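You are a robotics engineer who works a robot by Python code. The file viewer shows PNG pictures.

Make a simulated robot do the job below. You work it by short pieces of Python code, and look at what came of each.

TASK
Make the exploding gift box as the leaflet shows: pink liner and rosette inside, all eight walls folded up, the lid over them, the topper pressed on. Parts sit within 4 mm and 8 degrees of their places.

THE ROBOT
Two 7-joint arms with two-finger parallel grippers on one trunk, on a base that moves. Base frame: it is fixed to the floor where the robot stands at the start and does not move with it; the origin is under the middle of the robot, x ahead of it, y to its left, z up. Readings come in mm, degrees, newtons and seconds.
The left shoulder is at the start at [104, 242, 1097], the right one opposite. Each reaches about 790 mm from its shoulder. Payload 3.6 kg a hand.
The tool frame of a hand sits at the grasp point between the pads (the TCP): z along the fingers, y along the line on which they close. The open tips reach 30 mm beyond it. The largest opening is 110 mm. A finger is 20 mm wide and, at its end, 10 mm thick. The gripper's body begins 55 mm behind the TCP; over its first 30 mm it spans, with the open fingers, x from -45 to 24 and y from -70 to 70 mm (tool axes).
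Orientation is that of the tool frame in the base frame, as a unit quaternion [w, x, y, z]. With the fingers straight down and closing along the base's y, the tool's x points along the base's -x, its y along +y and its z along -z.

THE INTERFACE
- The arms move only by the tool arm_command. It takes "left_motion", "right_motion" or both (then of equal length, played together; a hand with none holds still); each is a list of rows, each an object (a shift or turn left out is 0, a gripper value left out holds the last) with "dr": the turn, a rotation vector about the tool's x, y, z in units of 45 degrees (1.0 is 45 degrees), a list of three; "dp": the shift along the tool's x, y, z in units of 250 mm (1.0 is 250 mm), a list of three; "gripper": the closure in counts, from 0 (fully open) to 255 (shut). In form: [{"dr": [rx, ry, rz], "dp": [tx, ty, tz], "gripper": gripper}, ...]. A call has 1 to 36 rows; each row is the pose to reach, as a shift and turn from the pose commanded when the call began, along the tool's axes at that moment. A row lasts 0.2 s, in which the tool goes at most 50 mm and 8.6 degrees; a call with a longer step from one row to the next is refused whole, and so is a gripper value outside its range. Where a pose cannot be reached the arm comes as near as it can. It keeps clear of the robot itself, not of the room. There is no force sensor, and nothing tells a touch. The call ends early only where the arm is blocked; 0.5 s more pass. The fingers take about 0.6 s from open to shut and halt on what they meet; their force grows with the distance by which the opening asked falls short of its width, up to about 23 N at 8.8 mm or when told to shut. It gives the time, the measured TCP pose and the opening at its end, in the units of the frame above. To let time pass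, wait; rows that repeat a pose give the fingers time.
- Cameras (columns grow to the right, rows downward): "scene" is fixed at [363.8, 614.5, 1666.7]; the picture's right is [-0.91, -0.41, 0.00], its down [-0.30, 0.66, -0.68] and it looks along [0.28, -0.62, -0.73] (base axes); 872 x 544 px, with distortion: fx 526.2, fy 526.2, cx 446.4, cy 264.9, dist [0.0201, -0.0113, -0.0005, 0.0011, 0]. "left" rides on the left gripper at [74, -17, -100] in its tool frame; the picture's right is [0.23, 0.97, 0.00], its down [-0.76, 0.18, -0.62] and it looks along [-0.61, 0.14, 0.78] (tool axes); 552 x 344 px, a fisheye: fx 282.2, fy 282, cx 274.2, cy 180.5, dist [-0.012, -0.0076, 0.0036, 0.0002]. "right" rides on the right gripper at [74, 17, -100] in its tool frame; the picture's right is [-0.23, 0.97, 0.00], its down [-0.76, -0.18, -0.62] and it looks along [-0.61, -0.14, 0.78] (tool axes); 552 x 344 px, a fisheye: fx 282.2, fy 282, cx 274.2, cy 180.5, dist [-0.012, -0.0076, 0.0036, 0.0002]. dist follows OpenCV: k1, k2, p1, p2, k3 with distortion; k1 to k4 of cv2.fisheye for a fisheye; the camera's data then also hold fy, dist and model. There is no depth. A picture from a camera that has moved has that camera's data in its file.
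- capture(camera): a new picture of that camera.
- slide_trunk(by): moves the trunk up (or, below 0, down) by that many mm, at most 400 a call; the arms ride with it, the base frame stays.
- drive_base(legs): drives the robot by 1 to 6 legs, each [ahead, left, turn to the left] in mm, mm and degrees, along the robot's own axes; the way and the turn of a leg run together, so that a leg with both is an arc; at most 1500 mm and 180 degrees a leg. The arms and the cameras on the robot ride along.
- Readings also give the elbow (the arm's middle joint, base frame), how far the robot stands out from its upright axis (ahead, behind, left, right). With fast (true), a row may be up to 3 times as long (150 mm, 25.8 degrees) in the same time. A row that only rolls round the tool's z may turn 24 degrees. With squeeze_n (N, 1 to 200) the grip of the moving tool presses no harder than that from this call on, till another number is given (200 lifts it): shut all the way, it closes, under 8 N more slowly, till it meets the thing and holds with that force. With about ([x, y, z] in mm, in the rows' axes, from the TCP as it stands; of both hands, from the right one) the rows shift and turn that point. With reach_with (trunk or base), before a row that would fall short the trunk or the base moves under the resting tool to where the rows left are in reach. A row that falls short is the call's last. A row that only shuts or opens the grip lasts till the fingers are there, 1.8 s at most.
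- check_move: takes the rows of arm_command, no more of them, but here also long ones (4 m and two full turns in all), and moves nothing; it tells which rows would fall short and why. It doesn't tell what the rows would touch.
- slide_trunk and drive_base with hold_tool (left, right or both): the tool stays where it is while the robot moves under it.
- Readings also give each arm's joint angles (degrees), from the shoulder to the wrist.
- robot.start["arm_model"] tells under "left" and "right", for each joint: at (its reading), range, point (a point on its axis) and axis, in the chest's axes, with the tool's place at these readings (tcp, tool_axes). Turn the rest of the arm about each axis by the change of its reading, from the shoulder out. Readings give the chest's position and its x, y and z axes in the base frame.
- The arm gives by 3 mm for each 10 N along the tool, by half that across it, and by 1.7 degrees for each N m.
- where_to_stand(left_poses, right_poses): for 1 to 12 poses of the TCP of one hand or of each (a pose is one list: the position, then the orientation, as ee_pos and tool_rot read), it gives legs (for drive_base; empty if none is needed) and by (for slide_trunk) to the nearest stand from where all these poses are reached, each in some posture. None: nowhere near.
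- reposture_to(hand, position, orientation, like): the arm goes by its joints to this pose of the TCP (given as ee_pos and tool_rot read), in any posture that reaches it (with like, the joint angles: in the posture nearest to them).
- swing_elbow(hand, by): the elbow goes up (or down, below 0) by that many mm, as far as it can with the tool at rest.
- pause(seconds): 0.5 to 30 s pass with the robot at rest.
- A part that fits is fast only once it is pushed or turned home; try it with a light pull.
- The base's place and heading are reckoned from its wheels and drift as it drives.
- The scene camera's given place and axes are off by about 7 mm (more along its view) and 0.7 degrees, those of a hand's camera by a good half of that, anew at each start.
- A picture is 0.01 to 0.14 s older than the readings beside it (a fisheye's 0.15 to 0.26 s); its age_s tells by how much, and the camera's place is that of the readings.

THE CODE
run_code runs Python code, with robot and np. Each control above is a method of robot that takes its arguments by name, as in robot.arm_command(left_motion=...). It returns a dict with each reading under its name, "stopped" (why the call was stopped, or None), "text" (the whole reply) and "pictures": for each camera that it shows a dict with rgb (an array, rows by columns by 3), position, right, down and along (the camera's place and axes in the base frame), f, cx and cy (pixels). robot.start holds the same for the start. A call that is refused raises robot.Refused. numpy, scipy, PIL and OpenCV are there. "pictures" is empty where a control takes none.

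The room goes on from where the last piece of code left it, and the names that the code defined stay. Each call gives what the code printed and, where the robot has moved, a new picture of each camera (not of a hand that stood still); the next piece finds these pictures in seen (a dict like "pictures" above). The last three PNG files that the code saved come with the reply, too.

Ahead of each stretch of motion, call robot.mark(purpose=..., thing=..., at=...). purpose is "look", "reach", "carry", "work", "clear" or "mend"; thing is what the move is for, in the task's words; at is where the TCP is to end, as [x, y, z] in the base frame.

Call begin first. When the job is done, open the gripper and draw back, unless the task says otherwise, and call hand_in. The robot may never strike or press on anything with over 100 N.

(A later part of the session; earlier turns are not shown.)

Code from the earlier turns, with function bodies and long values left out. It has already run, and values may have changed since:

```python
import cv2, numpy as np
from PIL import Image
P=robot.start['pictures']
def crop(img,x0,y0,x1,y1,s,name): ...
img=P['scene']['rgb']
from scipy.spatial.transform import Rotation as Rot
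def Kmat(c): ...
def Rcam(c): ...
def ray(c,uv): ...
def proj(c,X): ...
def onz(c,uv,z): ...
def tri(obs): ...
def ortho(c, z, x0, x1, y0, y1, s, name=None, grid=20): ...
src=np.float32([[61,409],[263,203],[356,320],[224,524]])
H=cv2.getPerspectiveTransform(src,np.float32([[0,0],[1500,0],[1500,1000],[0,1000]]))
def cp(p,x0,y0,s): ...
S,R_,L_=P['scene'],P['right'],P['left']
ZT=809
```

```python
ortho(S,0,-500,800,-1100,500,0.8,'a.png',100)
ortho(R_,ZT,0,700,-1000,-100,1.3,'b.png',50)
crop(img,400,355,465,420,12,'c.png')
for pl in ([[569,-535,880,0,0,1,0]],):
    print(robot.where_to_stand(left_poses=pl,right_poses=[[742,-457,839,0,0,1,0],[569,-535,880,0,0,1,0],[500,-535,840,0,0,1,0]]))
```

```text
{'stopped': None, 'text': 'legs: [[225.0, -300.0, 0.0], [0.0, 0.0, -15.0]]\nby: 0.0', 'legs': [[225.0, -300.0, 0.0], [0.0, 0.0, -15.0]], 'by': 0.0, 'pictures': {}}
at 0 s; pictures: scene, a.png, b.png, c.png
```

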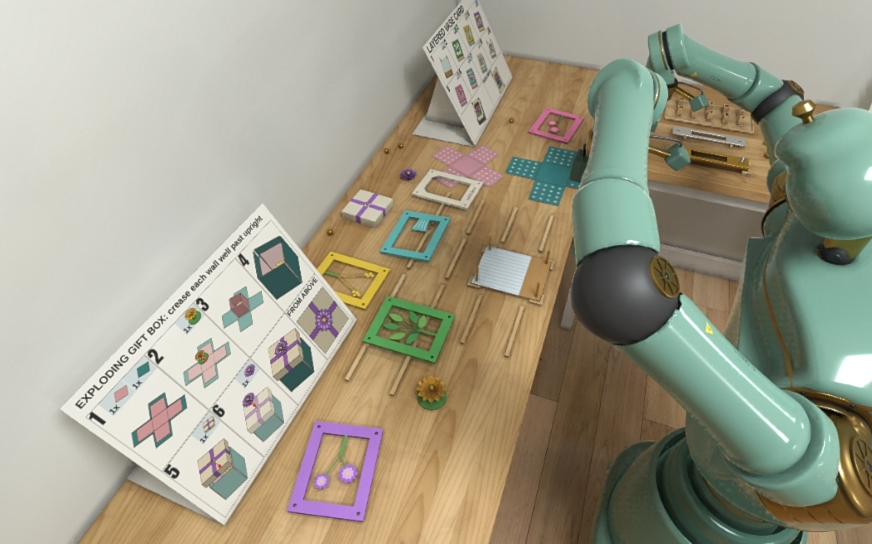

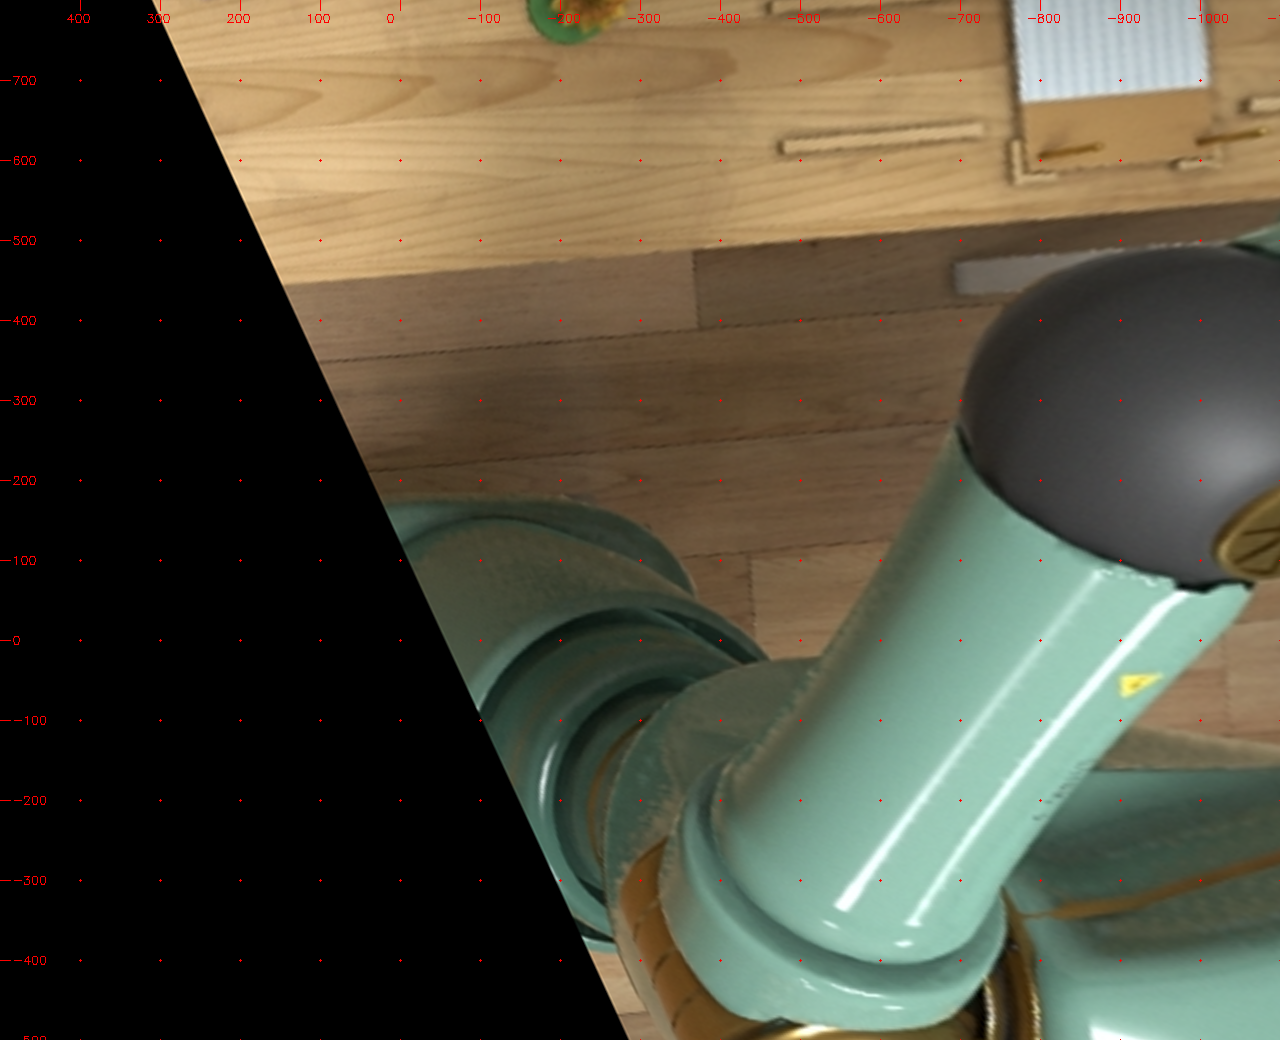

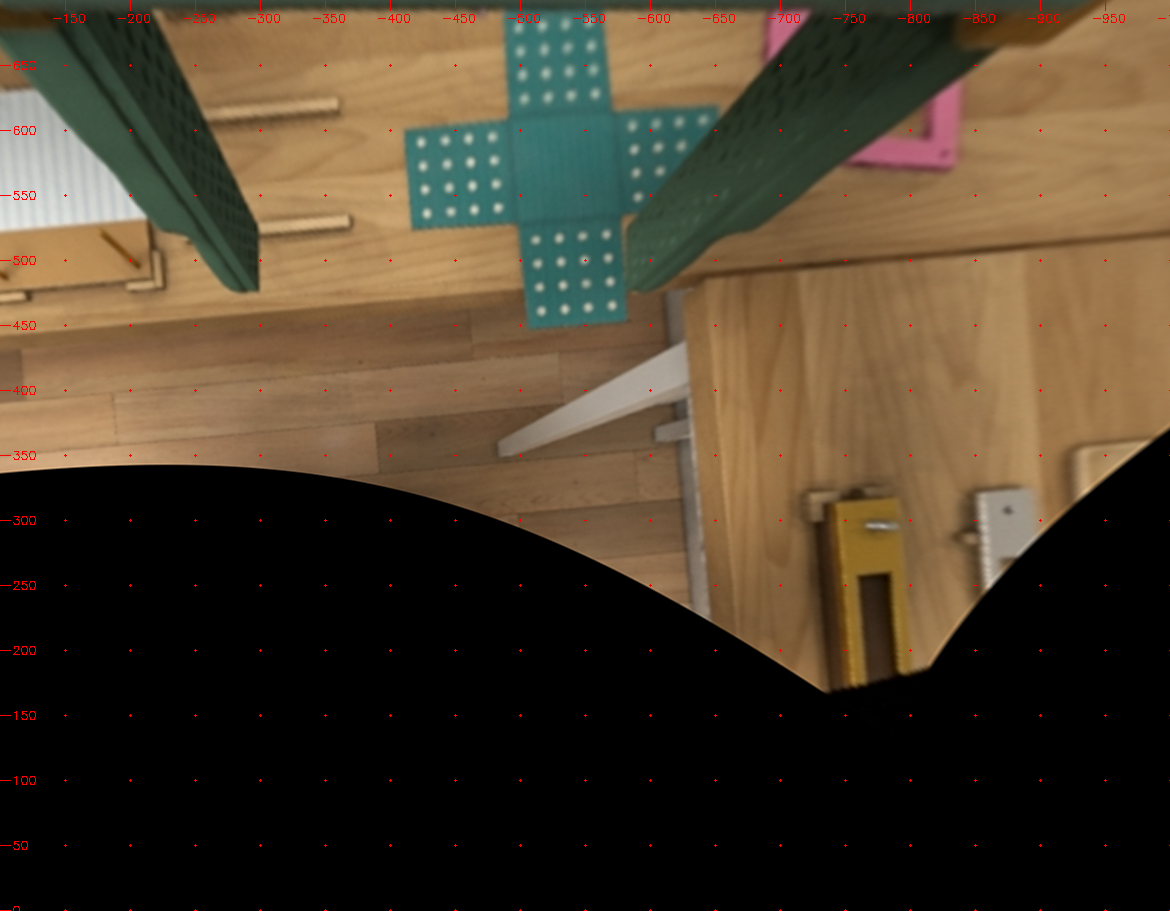

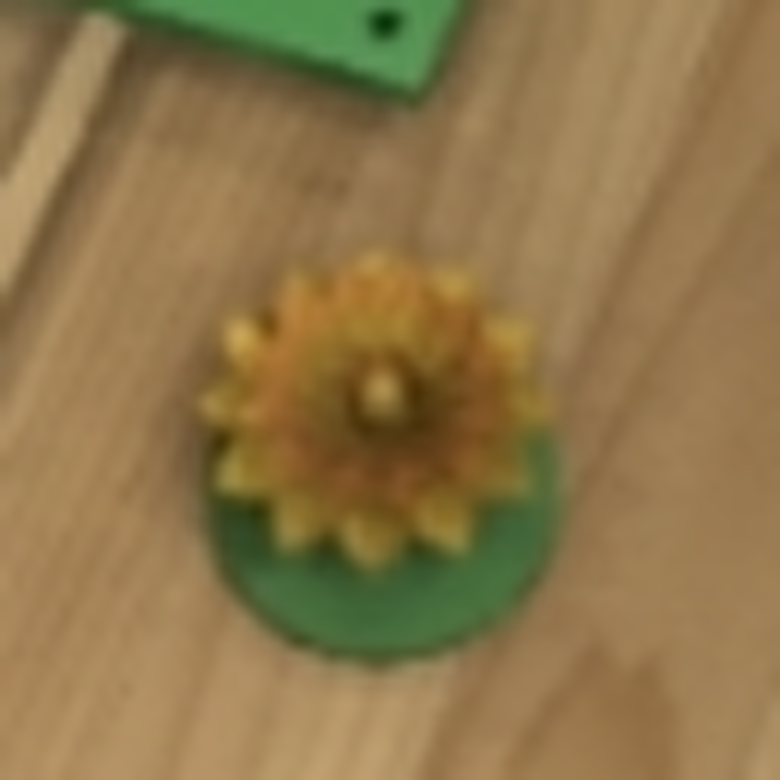

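```python
AM=robot.start['arm_model']
def fk_chest(h,q):
    m=AM[h]; Rm=np.eye(3); t=np.zeros(3); pts=[];axs=[]
    for i in range(7):
        a=np.array(m['axis'][i]);a/=np.linalg.norm(a);p=np.array(m['point'][i])
        pts.append(Rm@p+t);axs.append(Rm@a)
        Ri=Rot.from_rotvec(a*np.radians(q[i]-m['at'][i])).as_matrix()
        t=Rm@(p-Ri@p)+t; Rm=Rm@Ri
    return Rm@np.array(m['tcp'])+t, Rm@np.array(m['tool_axes']).T, np.array(pts), np.array(axs)
def chest_of(r): return np.array(r['chest position'],float), np.array(r['chest axes'],float).T
def Rz(d): return Rot.from_euler('z',d,degrees=True).as_matrix()
def chest_at(bx,by,hd,dz=0):
    p,Rc=chest_of(robot.start); p=p-np.array([0.9,3.7,0])
    return Rz(hd)@p+np.array([bx,by,dz]), Rz(hd)@Rc
def ik(h,ch,p,Rt,q0,it=80):
    cpos,Rc=ch; pc=Rc.T@(np.array(p,float)-cpos); Rd=Rc.T@Rt
    lo,hi=np.array(AM[h]['range']).T; q=np.array(q0,float)
    for k in range(it):
        x,Rx,pts,axs=fk_chest(h,q)
        e=np.r_[(pc-x)/300,Rot.from_matrix(Rd@Rx.T).as_rotvec()]
        if np.linalg.norm(e)<1e-3: break
        J=np.r_[np.cross(axs,x-pts).T/300,axs.T]
        w=np.ones(7)
        for _ in range(2):
            Jw=J*w; dq=w*(Jw.T@np.linalg.solve(Jw@Jw.T+2e-3*np.eye(6),e))
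            w=np.where(((q<=lo+2.01)&(dq<0))|((q>=hi-2.01)&(dq>0)),0,w)
        dq*=min(1,0.3/max(1e-9,abs(dq).max()))
        q=np.clip(q+np.degrees(dq),lo+2,hi-2)
    return q,np.linalg.norm(e[:3])*300,np.degrees(np.linalg.norm(e[3:]))
R0=np.diag([-1.,1,-1])
def Rdown(yaw): return Rz(yaw)@R0
def Rax(a,d): a=np.array(a,float); return Rot.from_rotvec(a/np.linalg.norm(a)*np.radians(d)).as_matrix()
st=robot.start
for h in('left','right'):
    x,Rx,pts,_=fk_chest(h,st[h+'_joint angles']);c=chest_of(st); print(c[0]+c[1]@x, (c[0]+pts@c[1].T).round())
for stand in [(200,-300,-10),(170,-300,0),(150,-280,-15)]:
    ch=chest_at(*stand); print(stand)
    for h in('right','left'):
        for nm,p in [('pink',(742,-457,839)),('box',(569,-535,880)),('near',(490,-540,839)),('far',(640,-530,839)),('rt',(575,-605,839)),('lid',(950,-210,845)),('top',(925,-370,842)),('ros',(590,190,850))]:
            out=[]
            for yaw in (-176,-86,4,94):
                q,ep,er=ik(h,ch,p,Rdown(yaw),st[h+'_joint angles'])
                out.append(f'{ep:4.0f}/{er:3.0f} q7={q[6]:5.0f}')
            print(' ',h,nm,out)
```

```text
[ 411.78578873  -17.64500681 1140.42565568] [[ 105.  173. 1097.]
 [ 105.  241. 1097.]
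 [ 177.  256. 1155.]
 [ 349.  262. 1293.]
 [ 384.  175. 1317.]
 [ 412.  -18. 1330.]
 [ 412.  -18. 1275.]]
[ 389.96351606 -421.26569883 1033.24384501] [[ 105. -174. 1097.]
 [ 105. -243. 1097.]
 [ 114. -336. 1095.]
 [ 161. -551. 1102.]
 [ 244. -526. 1144.]
 [ 390. -421. 1223.]
 [ 390. -421. 1168.]]
(200, -300, -10)
  right pink ['  67/ 34 q7=  170', '   0/  0 q7=  170', '   0/  0 q7=   95', '   0/  0 q7=   13']
  right box [' 106/ 38 q7=  170', '   0/  0 q7=  169', '   0/  0 q7=  117', '   0/  0 q7=   40']
  right near [' 125/ 39 q7=  170', '  69/ 14 q7=  170', '   7/  1 q7=  120', '   7/  1 q7=   35']
  right far ['  85/ 33 q7=  170', '   0/  0 q7=  170', '   0/  0 q7=  104', '   0/  0 q7=   27']
  right rt [' 106/ 32 q7=  170', '   0/  0 q7=  170', '   0/  0 q7=   96', '   0/  0 q7=   14']
  right lid [' 404/ 82 q7=  170', ' 138/ 15 q7=  152', ' 138/ 15 q7=   62', ' 133/ 16 q7=  -28']
  right top [' 299/ 80 q7=  170', '  94/ 10 q7=  143', '  79/  9 q7=   53', '  96/ 11 q7=  -38']
  right ros [' 258/ 63 q7=  170', ' 339/ 26 q7=  170', ' 377/ 34 q7=  131', ' 430/ 53 q7=   60']
  left pink ['  88/ 45 q7= -170', '  79/ 29 q7= -170', '   0/  0 q7= -128', '   0/  0 q7=  -39']
  left box ['  74/ 16 q7= -101', '  19/ 13 q7= -170', '   0/  0 q7= -100', '   0/  0 q7=  -10']
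  left near ['  86/ 23 q7= -170', '  10/  2 q7= -170', '   0/  0 q7=  -93', '   0/  0 q7=   -3']
  left far ['  73/ 18 q7= -121', '  35/ 19 q7= -170', '   0/  0 q7= -112', '   0/  0 q7=  -23']
  left rt [' 119/ 22 q7= -112', '  41/ 13 q7= -170', '  38/  5 q7= -104', '  38/  4 q7=  -20']
  left lid [' 204/ 41 q7= -124', ' 240/ 47 q7= -170', '  20/  5 q7= -170', '  17/  2 q7=  -92']
  left top [' 253/ 56 q7= -114', ' 157/ 50 q7= -170', '  35/  4 q7= -170', '  42/  5 q7=  -77']
  left ros [' 342/ 73 q7= -170', ' 326/ 39 q7= -170', '  22/  3 q7= -170', '   0/  0 q7= -115']
(170, -300, 0)
  right pink [' 147/ 33 q7=  170', '   0/  0 q7=  170', '   0/  0 q7=   96', '   0/  0 q7=   17']
  right box [' 132/ 39 q7=  170', '   7/  2 q7=  170', '   0/  0 q7=  113', '   0/  0 q7=   32']
  right near ['  55/ 19 q7=  170', '  27/  9 q7=  170', '  18/  2 q7=  114', '  18/  2 q7=   26']
  right far [' 104/ 33 q7=  170', '   0/  0 q7=  170', '   0/  0 q7=  101', '   0/  0 q7=   20']
  right rt [' 122/ 32 q7=  170', '   0/  0 q7=  170', '   0/  0 q7=   90', '   0/  0 q7=    3']
  right lid [' 395/ 94 q7=  170', ' 147/ 16 q7=  152', ' 142/ 16 q7=   62', ' 142/ 16 q7=  -36']
  right top [' 291/ 89 q7=  170', '  63/  8 q7=  133', '  65/  8 q7=   51', '  66/  8 q7=  -47']
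  right ros [' 221/ 61 q7=  170', ' 356/ 21 q7=  170', ' 276/ 32 q7=  124', ' 339/  7 q7=   73']
  left pink ['  78/ 22 q7= -117', '  94/ 37 q7= -170', '  22/  3 q7= -148', '  22/  3 q7=  -58']
  left box [' 117/ 19 q7= -107', '  52/ 14 q7= -170', '  34/  6 q7= -110', '  34/  6 q7=  -27']
  left near [' 124/ 26 q7= -170', '  47/ 10 q7= -170', '  43/  5 q7= -107', '  42/  7 q7=   -9']
  left far ['  83/ 30 q7= -132', '  64/ 18 q7= -170', '  41/  5 q7= -122', '  42/  5 q7=  -32']
  left rt [' 161/ 33 q7= -139', '  91/ 18 q7= -170', '  88/ 11 q7= -109', '  90/ 10 q7=  -16']
  left lid [' 122/ 29 q7= -130', ' 251/ 62 q7= -170', '  63/ 11 q7= -170', '  79/  8 q7= -101']
  left top [' 293/ 46 q7= -114', ' 135/ 53 q7= -170', '  95/ 12 q7= -160', '  97/ 10 q7=  -83']
  left ros [' 362/ 56 q7= -170', ' 199/ 33 q7= -170', ' 123/ 19 q7= -170', '   0/  0 q7=  -97']
(150, -280, -15)
  right pink ['  69/ 32 q7=  170', '   0/  0 q7=  158', '   0/  0 q7=   69', '   0/  0 q7=  -23']
  right box ['  87/ 33 q7=  170', '   0/  0 q7=  170', '   0/  0 q7=  107', '   0/  0 q7=   32']
  right near ['  98/ 35 q7=  170', '   1/  0 q7=  170', '   0/  0 q7=  109', '   0/  0 q7=   28']
  right far ['  88/ 29 q7=  170', '   0/  0 q7=  170', '   0/  0 q7=   92', '   0/  0 q7=   13']
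  right rt ['  80/ 28 q7=  170', '   0/  0 q7=  170', '   0/  0 q7=   88', '   0/  0 q7=   13']
  right lid [' 512/ 83 q7=  170', ' 186/ 20 q7=  148', ' 189/ 20 q7=   57', ' 190/ 19 q7=  -33']
  right top [' 383/ 75 q7=  170', ' 165/ 17 q7=  140', ' 164/ 17 q7=   41', ' 116/ 13 q7=  -49']
  right ros [' 273/ 62 q7=  170', ' 365/ 26 q7=  170', ' 455/ 52 q7=  146', ' 452/ 54 q7=   56']
  left pink ['  93/ 53 q7= -170', '  88/ 34 q7= -170', '   0/  0 q7= -139', '   0/  0 q7=  -49']
  left box ['  59/ 15 q7= -112', '  37/ 18 q7= -170', '   0/  0 q7= -107', '   0/  0 q7=  -18']
  left near ['  76/ 23 q7= -170', '  12/  3 q7= -170', '   0/  0 q7=  -91', '   0/  0 q7=   -2']
  left far ['  64/ 21 q7=  -98', '  57/ 24 q7= -170', '   0/  0 q7= -121', '   0/  0 q7=  -32']
  left rt ['  90/ 22 q7= -114', '  42/ 14 q7= -170', '  28/  3 q7= -114', '  28/  3 q7=  -29']
  left lid [' 253/ 51 q7= -129', ' 319/ 60 q7= -170', '  38/  8 q7= -170', '  44/  5 q7=  -92']
  left top [' 288/ 59 q7= -116', ' 180/ 54 q7= -170', '  66/  8 q7= -170', '  68/  7 q7=  -87']
  left ros [' 425/ 66 q7= -170', ' 324/ 40 q7= -170', '  19/  3 q7= -170', '   0/  0 q7= -113']
at 0 s; pictures: none, as the robot has not moved
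```

```python
robot.mark(purpose='reach',thing='pink liner',at=[742,-457,839])
v=Rz(9)@np.array([175,-293,0])
r=robot.drive_base(legs=[[float(v[0]),float(v[1]),-18]])
print(r['text'])
```

```text
time: 3.4
left_ee_pos: [559.6, -439.5, 1139.9]
left_tool_rot: [0.0, 0.16, 0.987, 0.0]
left_width: 109.8
left_joint angles: [142.4, 9.2, -92.0, 90.4, -89.9, 115.3, -136.4]
left_elbow: [584.6, -152.6, 1291.5]
right_ee_pos: [409.5, -816.6, 1033.0]
right_tool_rot: [-0.001, 0.161, 0.987, 0.0]
right_width: 110.1
right_joint angles: [88.8, 84.2, -49.1, 118.0, 164.0, -150.5, 98.0]
right_elbow: [152.6, -866.1, 1102.3]
trunk travel left (down, up): [-215.0, 548.0]
robot x, y, heading: [173.3, -297.6, -18.5]
stands out: [470.0, 290.0, 318.0, 617.0]
chest position: [252.8, -321.0, 1100.7]
chest axes: [[0.9222, -0.3075, -0.2344], [0.3163, 0.9487, -0.0001], [0.2224, -0.074, 0.9721]]
at 3 s; pictures: scene, right, left
```

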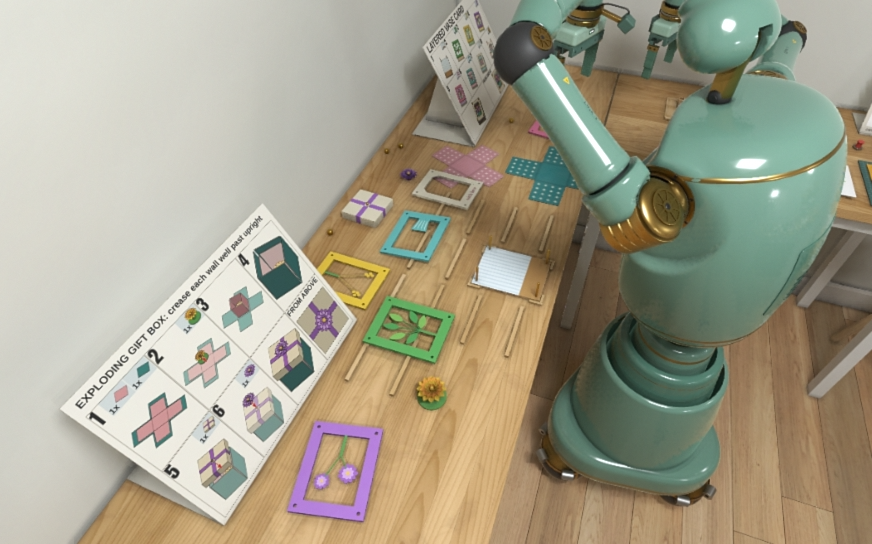

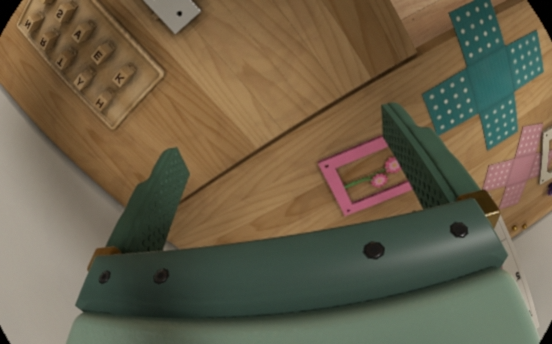

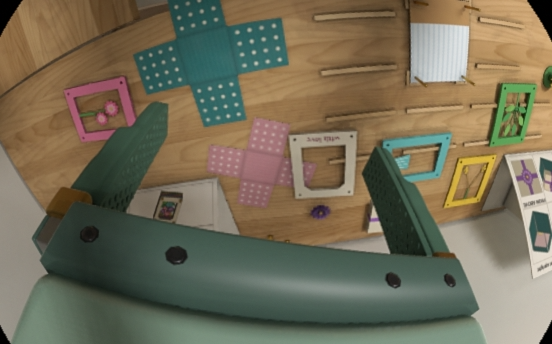

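```python
L1,R1=seen['left'],seen['right']; r1=r
ortho(L1,ZT,430,980,-700,-250,2.4,'a.png',20)
ortho(R1,ZT,430,980,-700,-250,2.4,'b.png',20)
crop(L1['rgb'],195,105,385,235,7,'c.png')
```

```text
at 3 s; pictures: a.png, b.png, c.png
```

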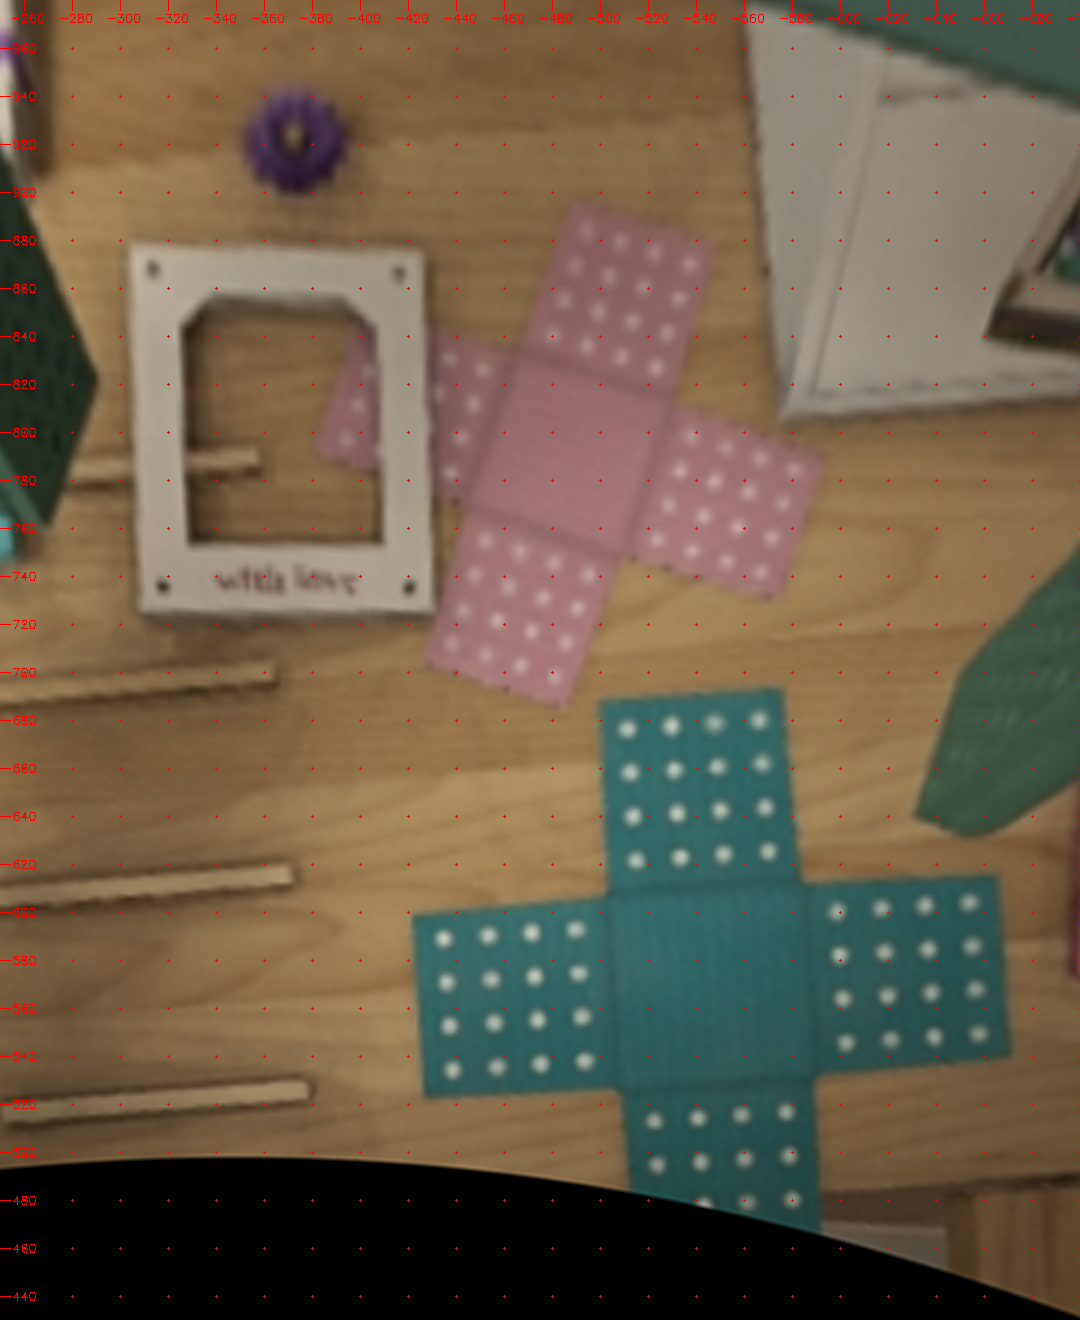

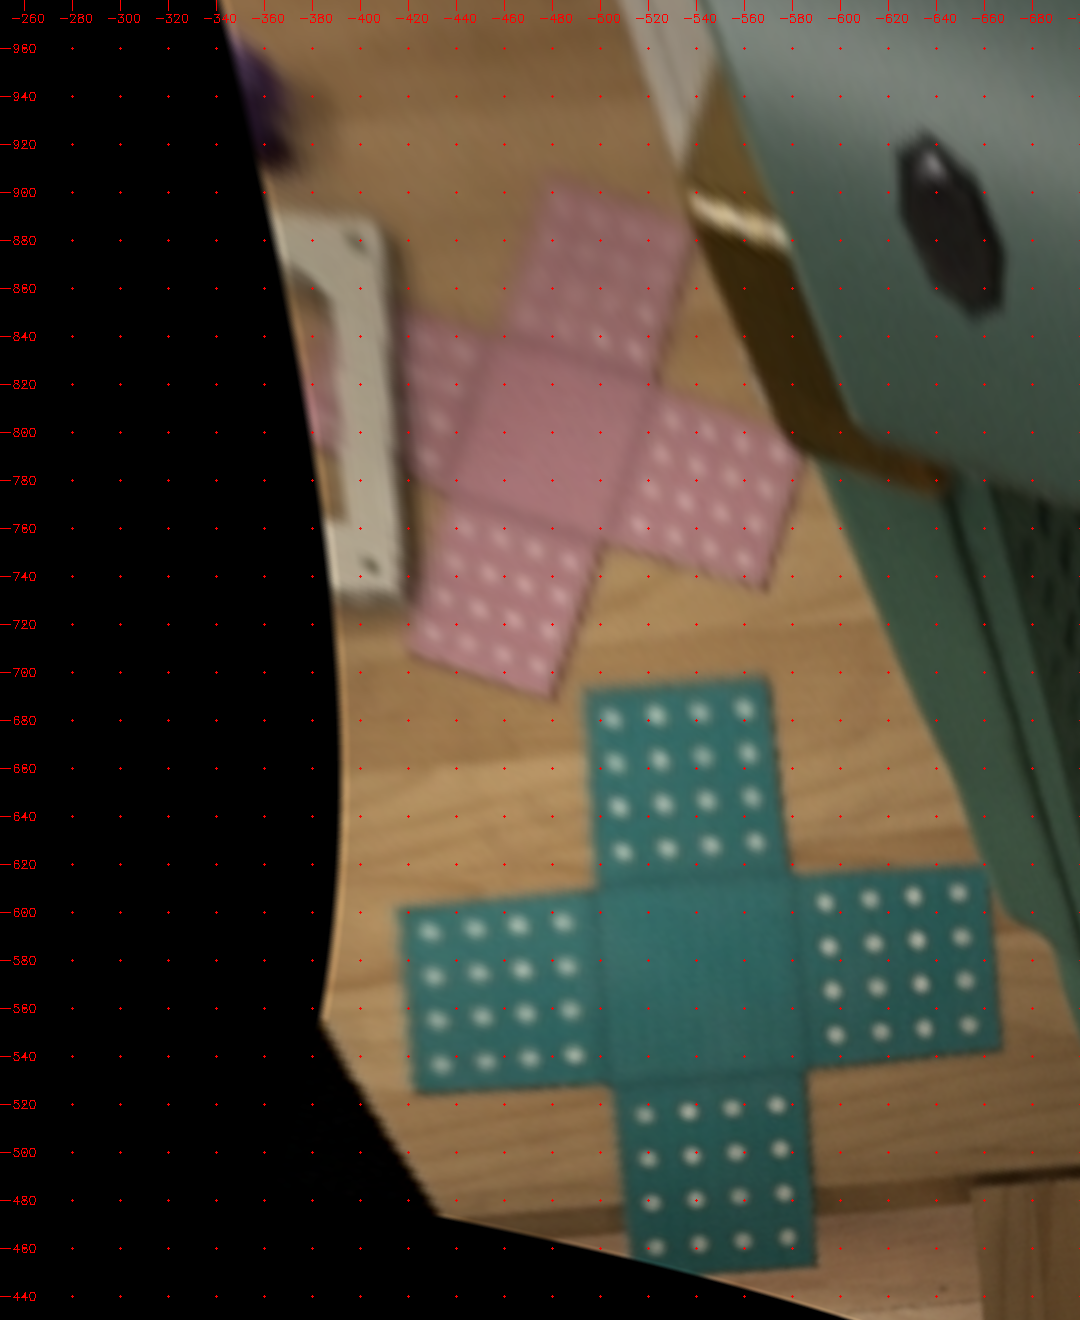

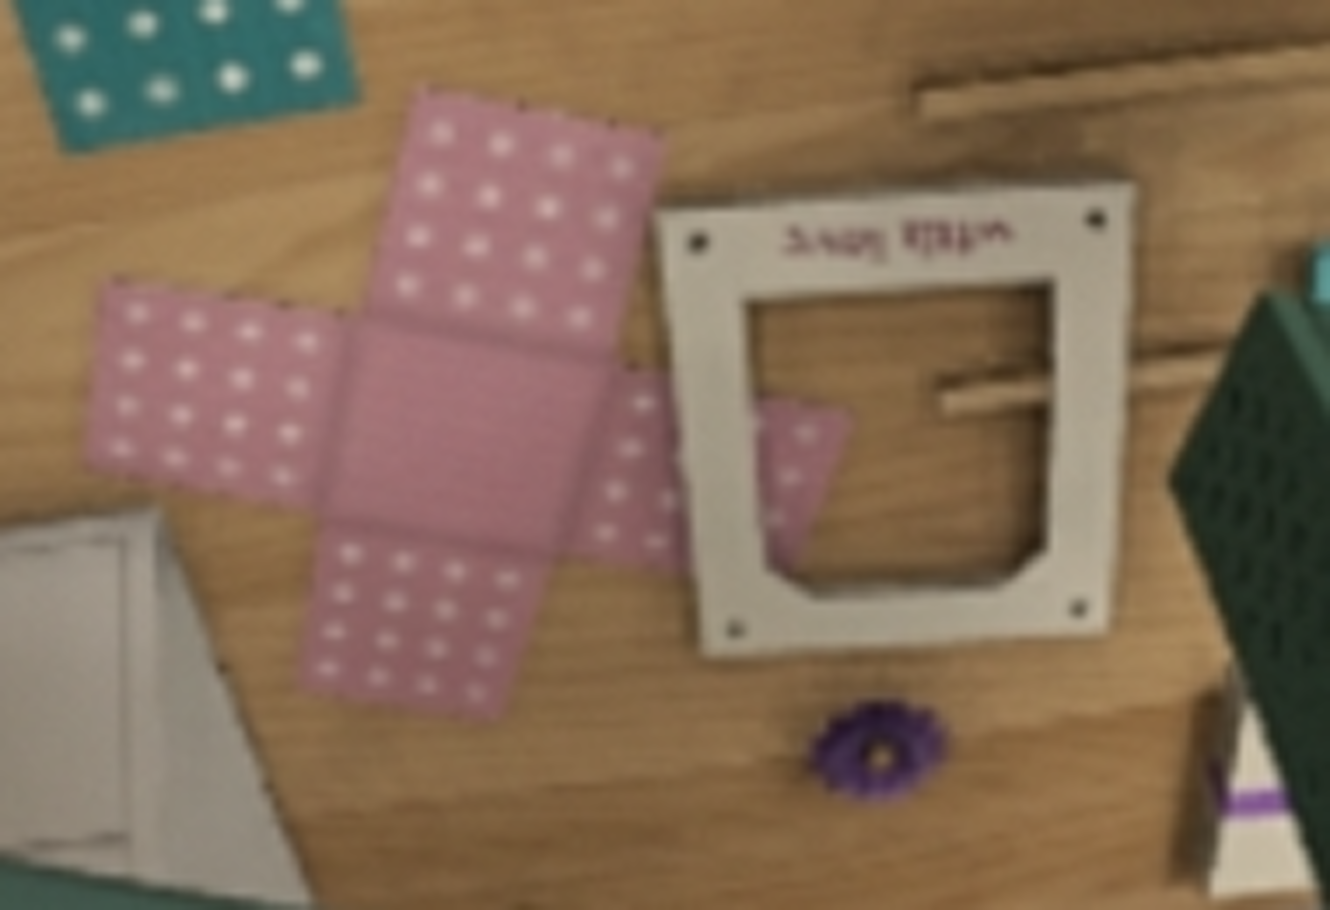

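```python
print({k:v for k,v in r.items() if k not in('pictures','text')})
print(L1['position'],L1['right'],R1['position'])
# white frame corners from L1 (crop) and R1/scene orthos
def o2w(px,x1,y1,s,z=809): return np.array([x1-px[1]/s,y1-px[0]/s,z])
S0=dict(S); S0['position']=S['position']+np.array([-6,-9,0])
for nm,a,b in [('hole near right',(698,243),(593,567)),('hole far right',(737,629),(583,274)),('hole near left',(1096,219),(387,569)),('hole far left',(1078,609),(376,277))]:
    sp=proj(S,o2w(b,1000,-150,2.2))[0]
    print(nm,tri([(L1,cp(a,195,105,7)),(S0,sp)]))
for nm,a,b in [('pink c',(662,135),(588,628)),('pink c2',(418,88),(718,673)),('pink',(108,277),(917,571)),('pink',(87,465),(953,438))]:
    sp=proj(S,o2w(b,1000,-150,2.2))[0]
    print(nm,tri([(L1,cp(a,195,105,7)),(S0,sp)]))
# stand 2: near edge, assume it lies in the vertical plane through its foot
for uv in [(474,145),(422,48)]:
    d=ray(S0,uv)[0]; n=Rz(4)@np.array([0,1,0]); t=((np.array([807,-578,809])-S0['position'])@n)/(d@n); print(S0['position']+t*d)
```

```text
{'stopped': None, 'time': 3.4, 'left_ee_pos': [559.6, -439.5, 1139.9], 'left_tool_rot': [0.0, 0.16, 0.987, 0.0], 'left_width': 109.8, 'left_joint angles': [142.4, 9.2, -92.0, 90.4, -89.9, 115.3, -136.4], 'left_elbow': [584.6, -152.6, 1291.5], 'right_ee_pos': [409.5, -816.6, 1033.0], 'right_tool_rot': [-0.001, 0.161, 0.987, 0.0], 'right_width': 110.1, 'right_joint angles': [88.8, 84.2, -49.1, 118.0, 164.0, -150.5, 98.0], 'right_elbow': [152.6, -866.1, 1102.3], 'trunk travel left (down, up)': [-215.0, 548.0], 'robot x, y, heading': [173.3, -297.6, -18.5], 'stands out': [470.0, 290.0, 318.0, 617.0], 'chest position': [252.8, -321.0, 1100.7], 'chest axes': [[0.9222, -0.3075, -0.2344], [0.3163, 0.9487, -0.0001], [0.2224, -0.074, 0.9721]]}
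[ 482.7 -432.6 1240.6] [ 9.220e-02  9.957e-01 -1.000e-04] [ 344.7 -775.  1135.2]
hole near right (array([ 732.72686314, -420.71398101,  815.00602825]), [array([-0. ,  0.5]), array([0.2, 0.2])])
hole far right (array([ 864.10463285, -416.05213216,  813.9521059 ]), [array([-0.1,  1. ]), array([0.5, 0.6])])
hole near left (array([ 729.16655764, -320.96683207,  821.31392016]), [array([-0. ,  0.4]), array([0.2, 0.2])])
hole far left (array([ 859.99742977, -316.77342852,  820.00742598]), [array([-0.1,  0.6]), array([0.3, 0.4])])
pink c (array([ 707.28429964, -427.67131383,  806.78307572]), [array([-0. ,  1.1]), array([0.6, 0.5])])
pink c2 (array([ 687.11509813, -485.40084648,  808.40368048]), [array([-0. ,  0.6]), array([0.3, 0.3])])
pink (array([ 731.79587351, -572.638553  ,  810.06459224]), [array([-0.1,  1.1]), array([0.5, 0.5])])
pink (array([ 793.97536547, -594.05071188,  806.03543793]), [array([-0.1,  1.1]), array([0.5, 0.6])])
[ 810.87508369 -577.72902775  812.91632642]
[ 959.89624161 -567.30845327 1066.1757343 ]
at 3 s; pictures: none, as the robot has not moved
```

```python
from scipy.spatial.transform import Slerp
def q2R(q): return Rot.from_quat([q[1],q[2],q[3],q[0]]).as_matrix()
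def R2q(R): x=Rot.from_matrix(R).as_quat(); return [float(x[3]),float(x[0]),float(x[1]),float(x[2])]
def meas(r,h): return np.array(r[h+'_ee_pos'],float), q2R(r[h+'_tool_rot'])
CMD={}; LAST={'r':r}; VIEWS=[('left',L1,meas(r,'left')),('right',R1,meas(r,'right'))]
def sync(h): CMD[h]=meas(LAST['r'],h)
sync('left');sync('right')
def cnt(w): return float(np.clip(255*(1-w/110.),0,255))
def path(h,wps,v=42,w=7.5,n=None,ease=True):
    """wps: list of (p,R); polyline sampled with eased timing -> list of (p,R)"""
    ps=[CMD[h][0]]+[np.array(p,float) for p,_ in wps]; Rs=[CMD[h][1]]+[R for _,R in wps]
    seg=[max(np.linalg.norm(ps[i+1]-ps[i])/v,np.degrees(Rot.from_matrix(Rs[i].T@Rs[i+1]).magnitude())/w,1e-4) for i in range(len(wps))]
    T=np.r_[0,np.cumsum(seg)]
    if n is None: n=int(np.ceil(T[-1]+(1.5 if ease and T[-1]>1.5 else 0)))
    n=max(n,1)
    wt=np.ones(n)
    if ease and n>=4: wt[0]=0.55; wt[-1]=0.3; wt[-2]=0.7
    t=np.cumsum(wt)/wt.sum()*T[-1]; t=np.minimum(t,T[-1])
    sl=Slerp(T,Rot.from_matrix(Rs)); ps=np.array(ps)
    return [(np.array([np.interp(x,T,ps[:,k]) for k in range(3)]),sl(x).as_matrix()) for x in t]
def rows(h,poses,g=None):
    p0,Q0=CMD[h]; out=[]
    for i,(p,R) in enumerate(poses):
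        d={'dp':[float(x) for x in Q0.T@(p-p0)/250],'dr':[float(x) for x in Rot.from_matrix(Q0.T@R).as_rotvec()/(np.pi/4)]}
        gi=g[i] if isinstance(g,(list,np.ndarray)) else g
        if gi is not None: d['gripper']=int(round(gi))
        out.append(d)
    return out
def pad(a,n): return list(a)+[a[-1]]*(n-len(a))
def chk(left=None,right=None):
    kw={}; n=max(len(x) for x in(left,right) if x)
    if left: kw['left_motion']=rows('left',pad(left,n))
    if right: kw['right_motion']=rows('right',pad(right,n))
    print(robot.check_move(**kw)['text'])
def yawtilt(R): return np.round([np.degrees(np.arctan2(-R[0,1],R[1,1])),*np.degrees(np.arcsin(R[:2,2]))],2)
def go(left=None,right=None,gl=None,gr=None,quiet=False,**kw):
    n=max(len(x) for x in(left,right) if x)
    if isinstance(gl,list): gl=pad(gl,n)
    if isinstance(gr,list): gr=pad(gr,n)
    if left: kw['left_motion']=rows('left',pad(left,n),gl)
    if right: kw['right_motion']=rows('right',pad(right,n),gr)
    r=robot.arm_command(**kw); LAST['r']=r
    for h,x in(('left',left),('right',right)):
        if x:
            CMD[h]=x[-1]; p,R=meas(r,h)
            if h in r['pictures']: VIEWS.append((h,r['pictures'][h],(p,R)))
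            if not quiet: print(h,'t',r['time'],'pos',p,'err',(p-CMD[h][0]).round(1),'rot err',np.degrees(Rot.from_matrix(R@CMD[h][1].T).as_rotvec()).round(1),'w',r[h+'_width'],'q',r[h+'_joint angles'],'elb',r[h+'_elbow'])
    if r['stopped']: print('STOPPED',r['stopped'],r['text'])
    return r
pl=path('left',[((575,-100,1060),Rdown(35)),((585,170,950),Rdown(80))],n=18)
pr=path('right',[((600,-650,1000),Rdown(25)),((770,-548,905),Rdown(72))],n=18)
chk(pl,pr)
```

```text
every row is in reach
at 3 s; pictures: scene
```

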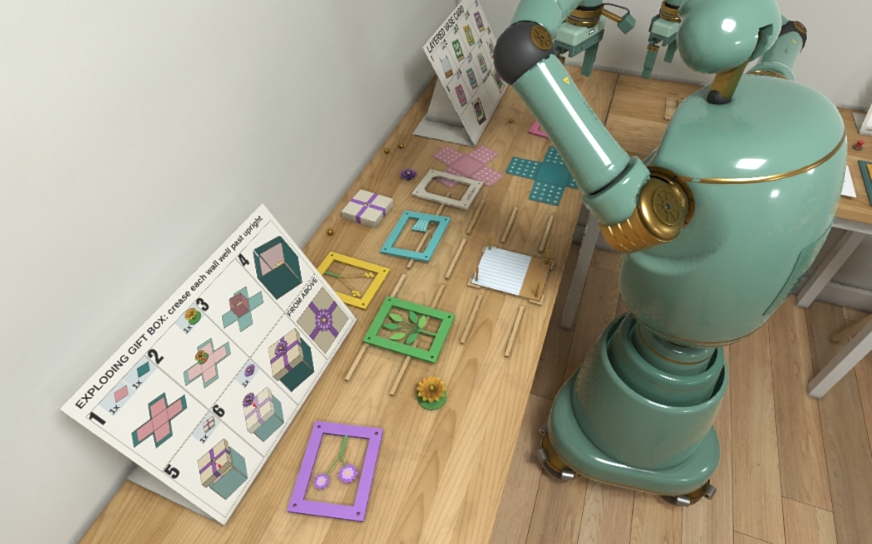

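```python
robot.mark(purpose='reach',thing='pink liner',at=[770,-548,905])
r=go(pl,pr,gl=cnt(80),gr=cnt(80))
print(r['chest position'])
```

```text
left t 7.5 pos [582.2 170.7 950.7] err [-2.8  0.7  0.7] rot err [0.1 0.2 0. ] w 79.9 q [114.5, 121.8, -87.0, 118.1, -136.9, 130.9, -133.0] elb [304.6, 212.4, 1071.3]
right t 7.5 pos [ 768.7 -547.1  905.8] err [-1.3  0.9  0.8] rot err [-0.1 -0.1  0.3] w 79.8 q [88.7, -1.6, -52.1, 47.5, 101.3, -133.6, -2.7] elb [494.5, -621.8, 1036.1]
[253.1, -320.6, 1103.0]
at 7 s; pictures: scene, right, left
```

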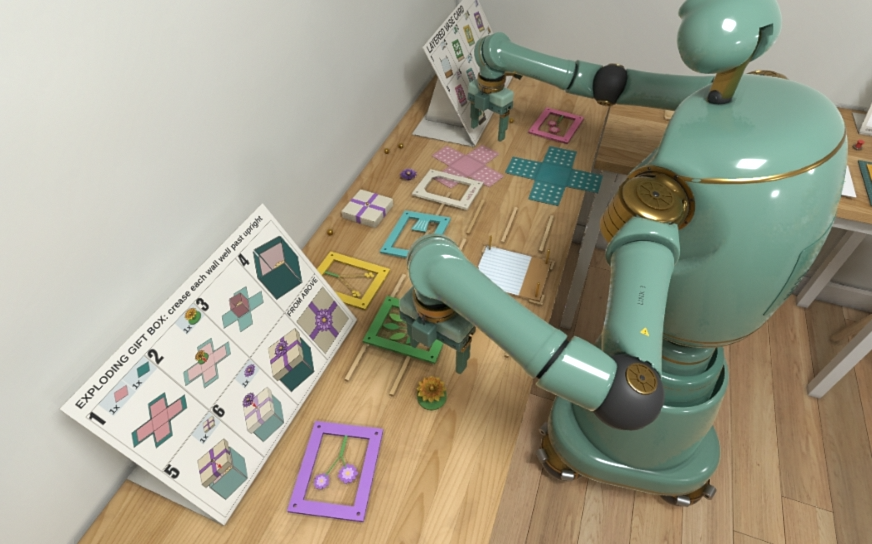

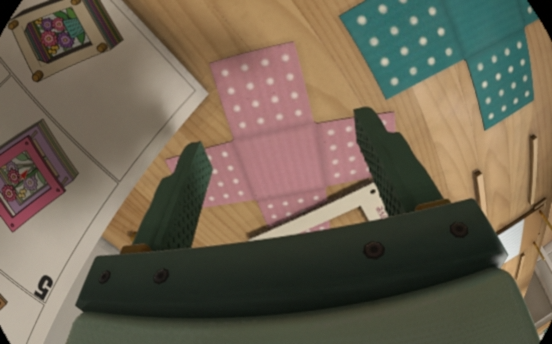

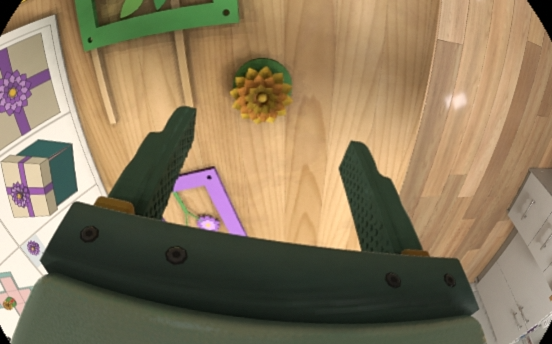

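```python
R2,L2,S2=seen['right'],seen['left'],seen['scene']
ortho(R2,ZT,560,900,-640,-380,4,'a.png',20)
crop(R2['rgb'],150,20,420,250,5,'b.png')
crop(L2['rgb'],210,40,320,140,9,'c.png')
```

```text
at 7 s; pictures: a.png, b.png, c.png
```

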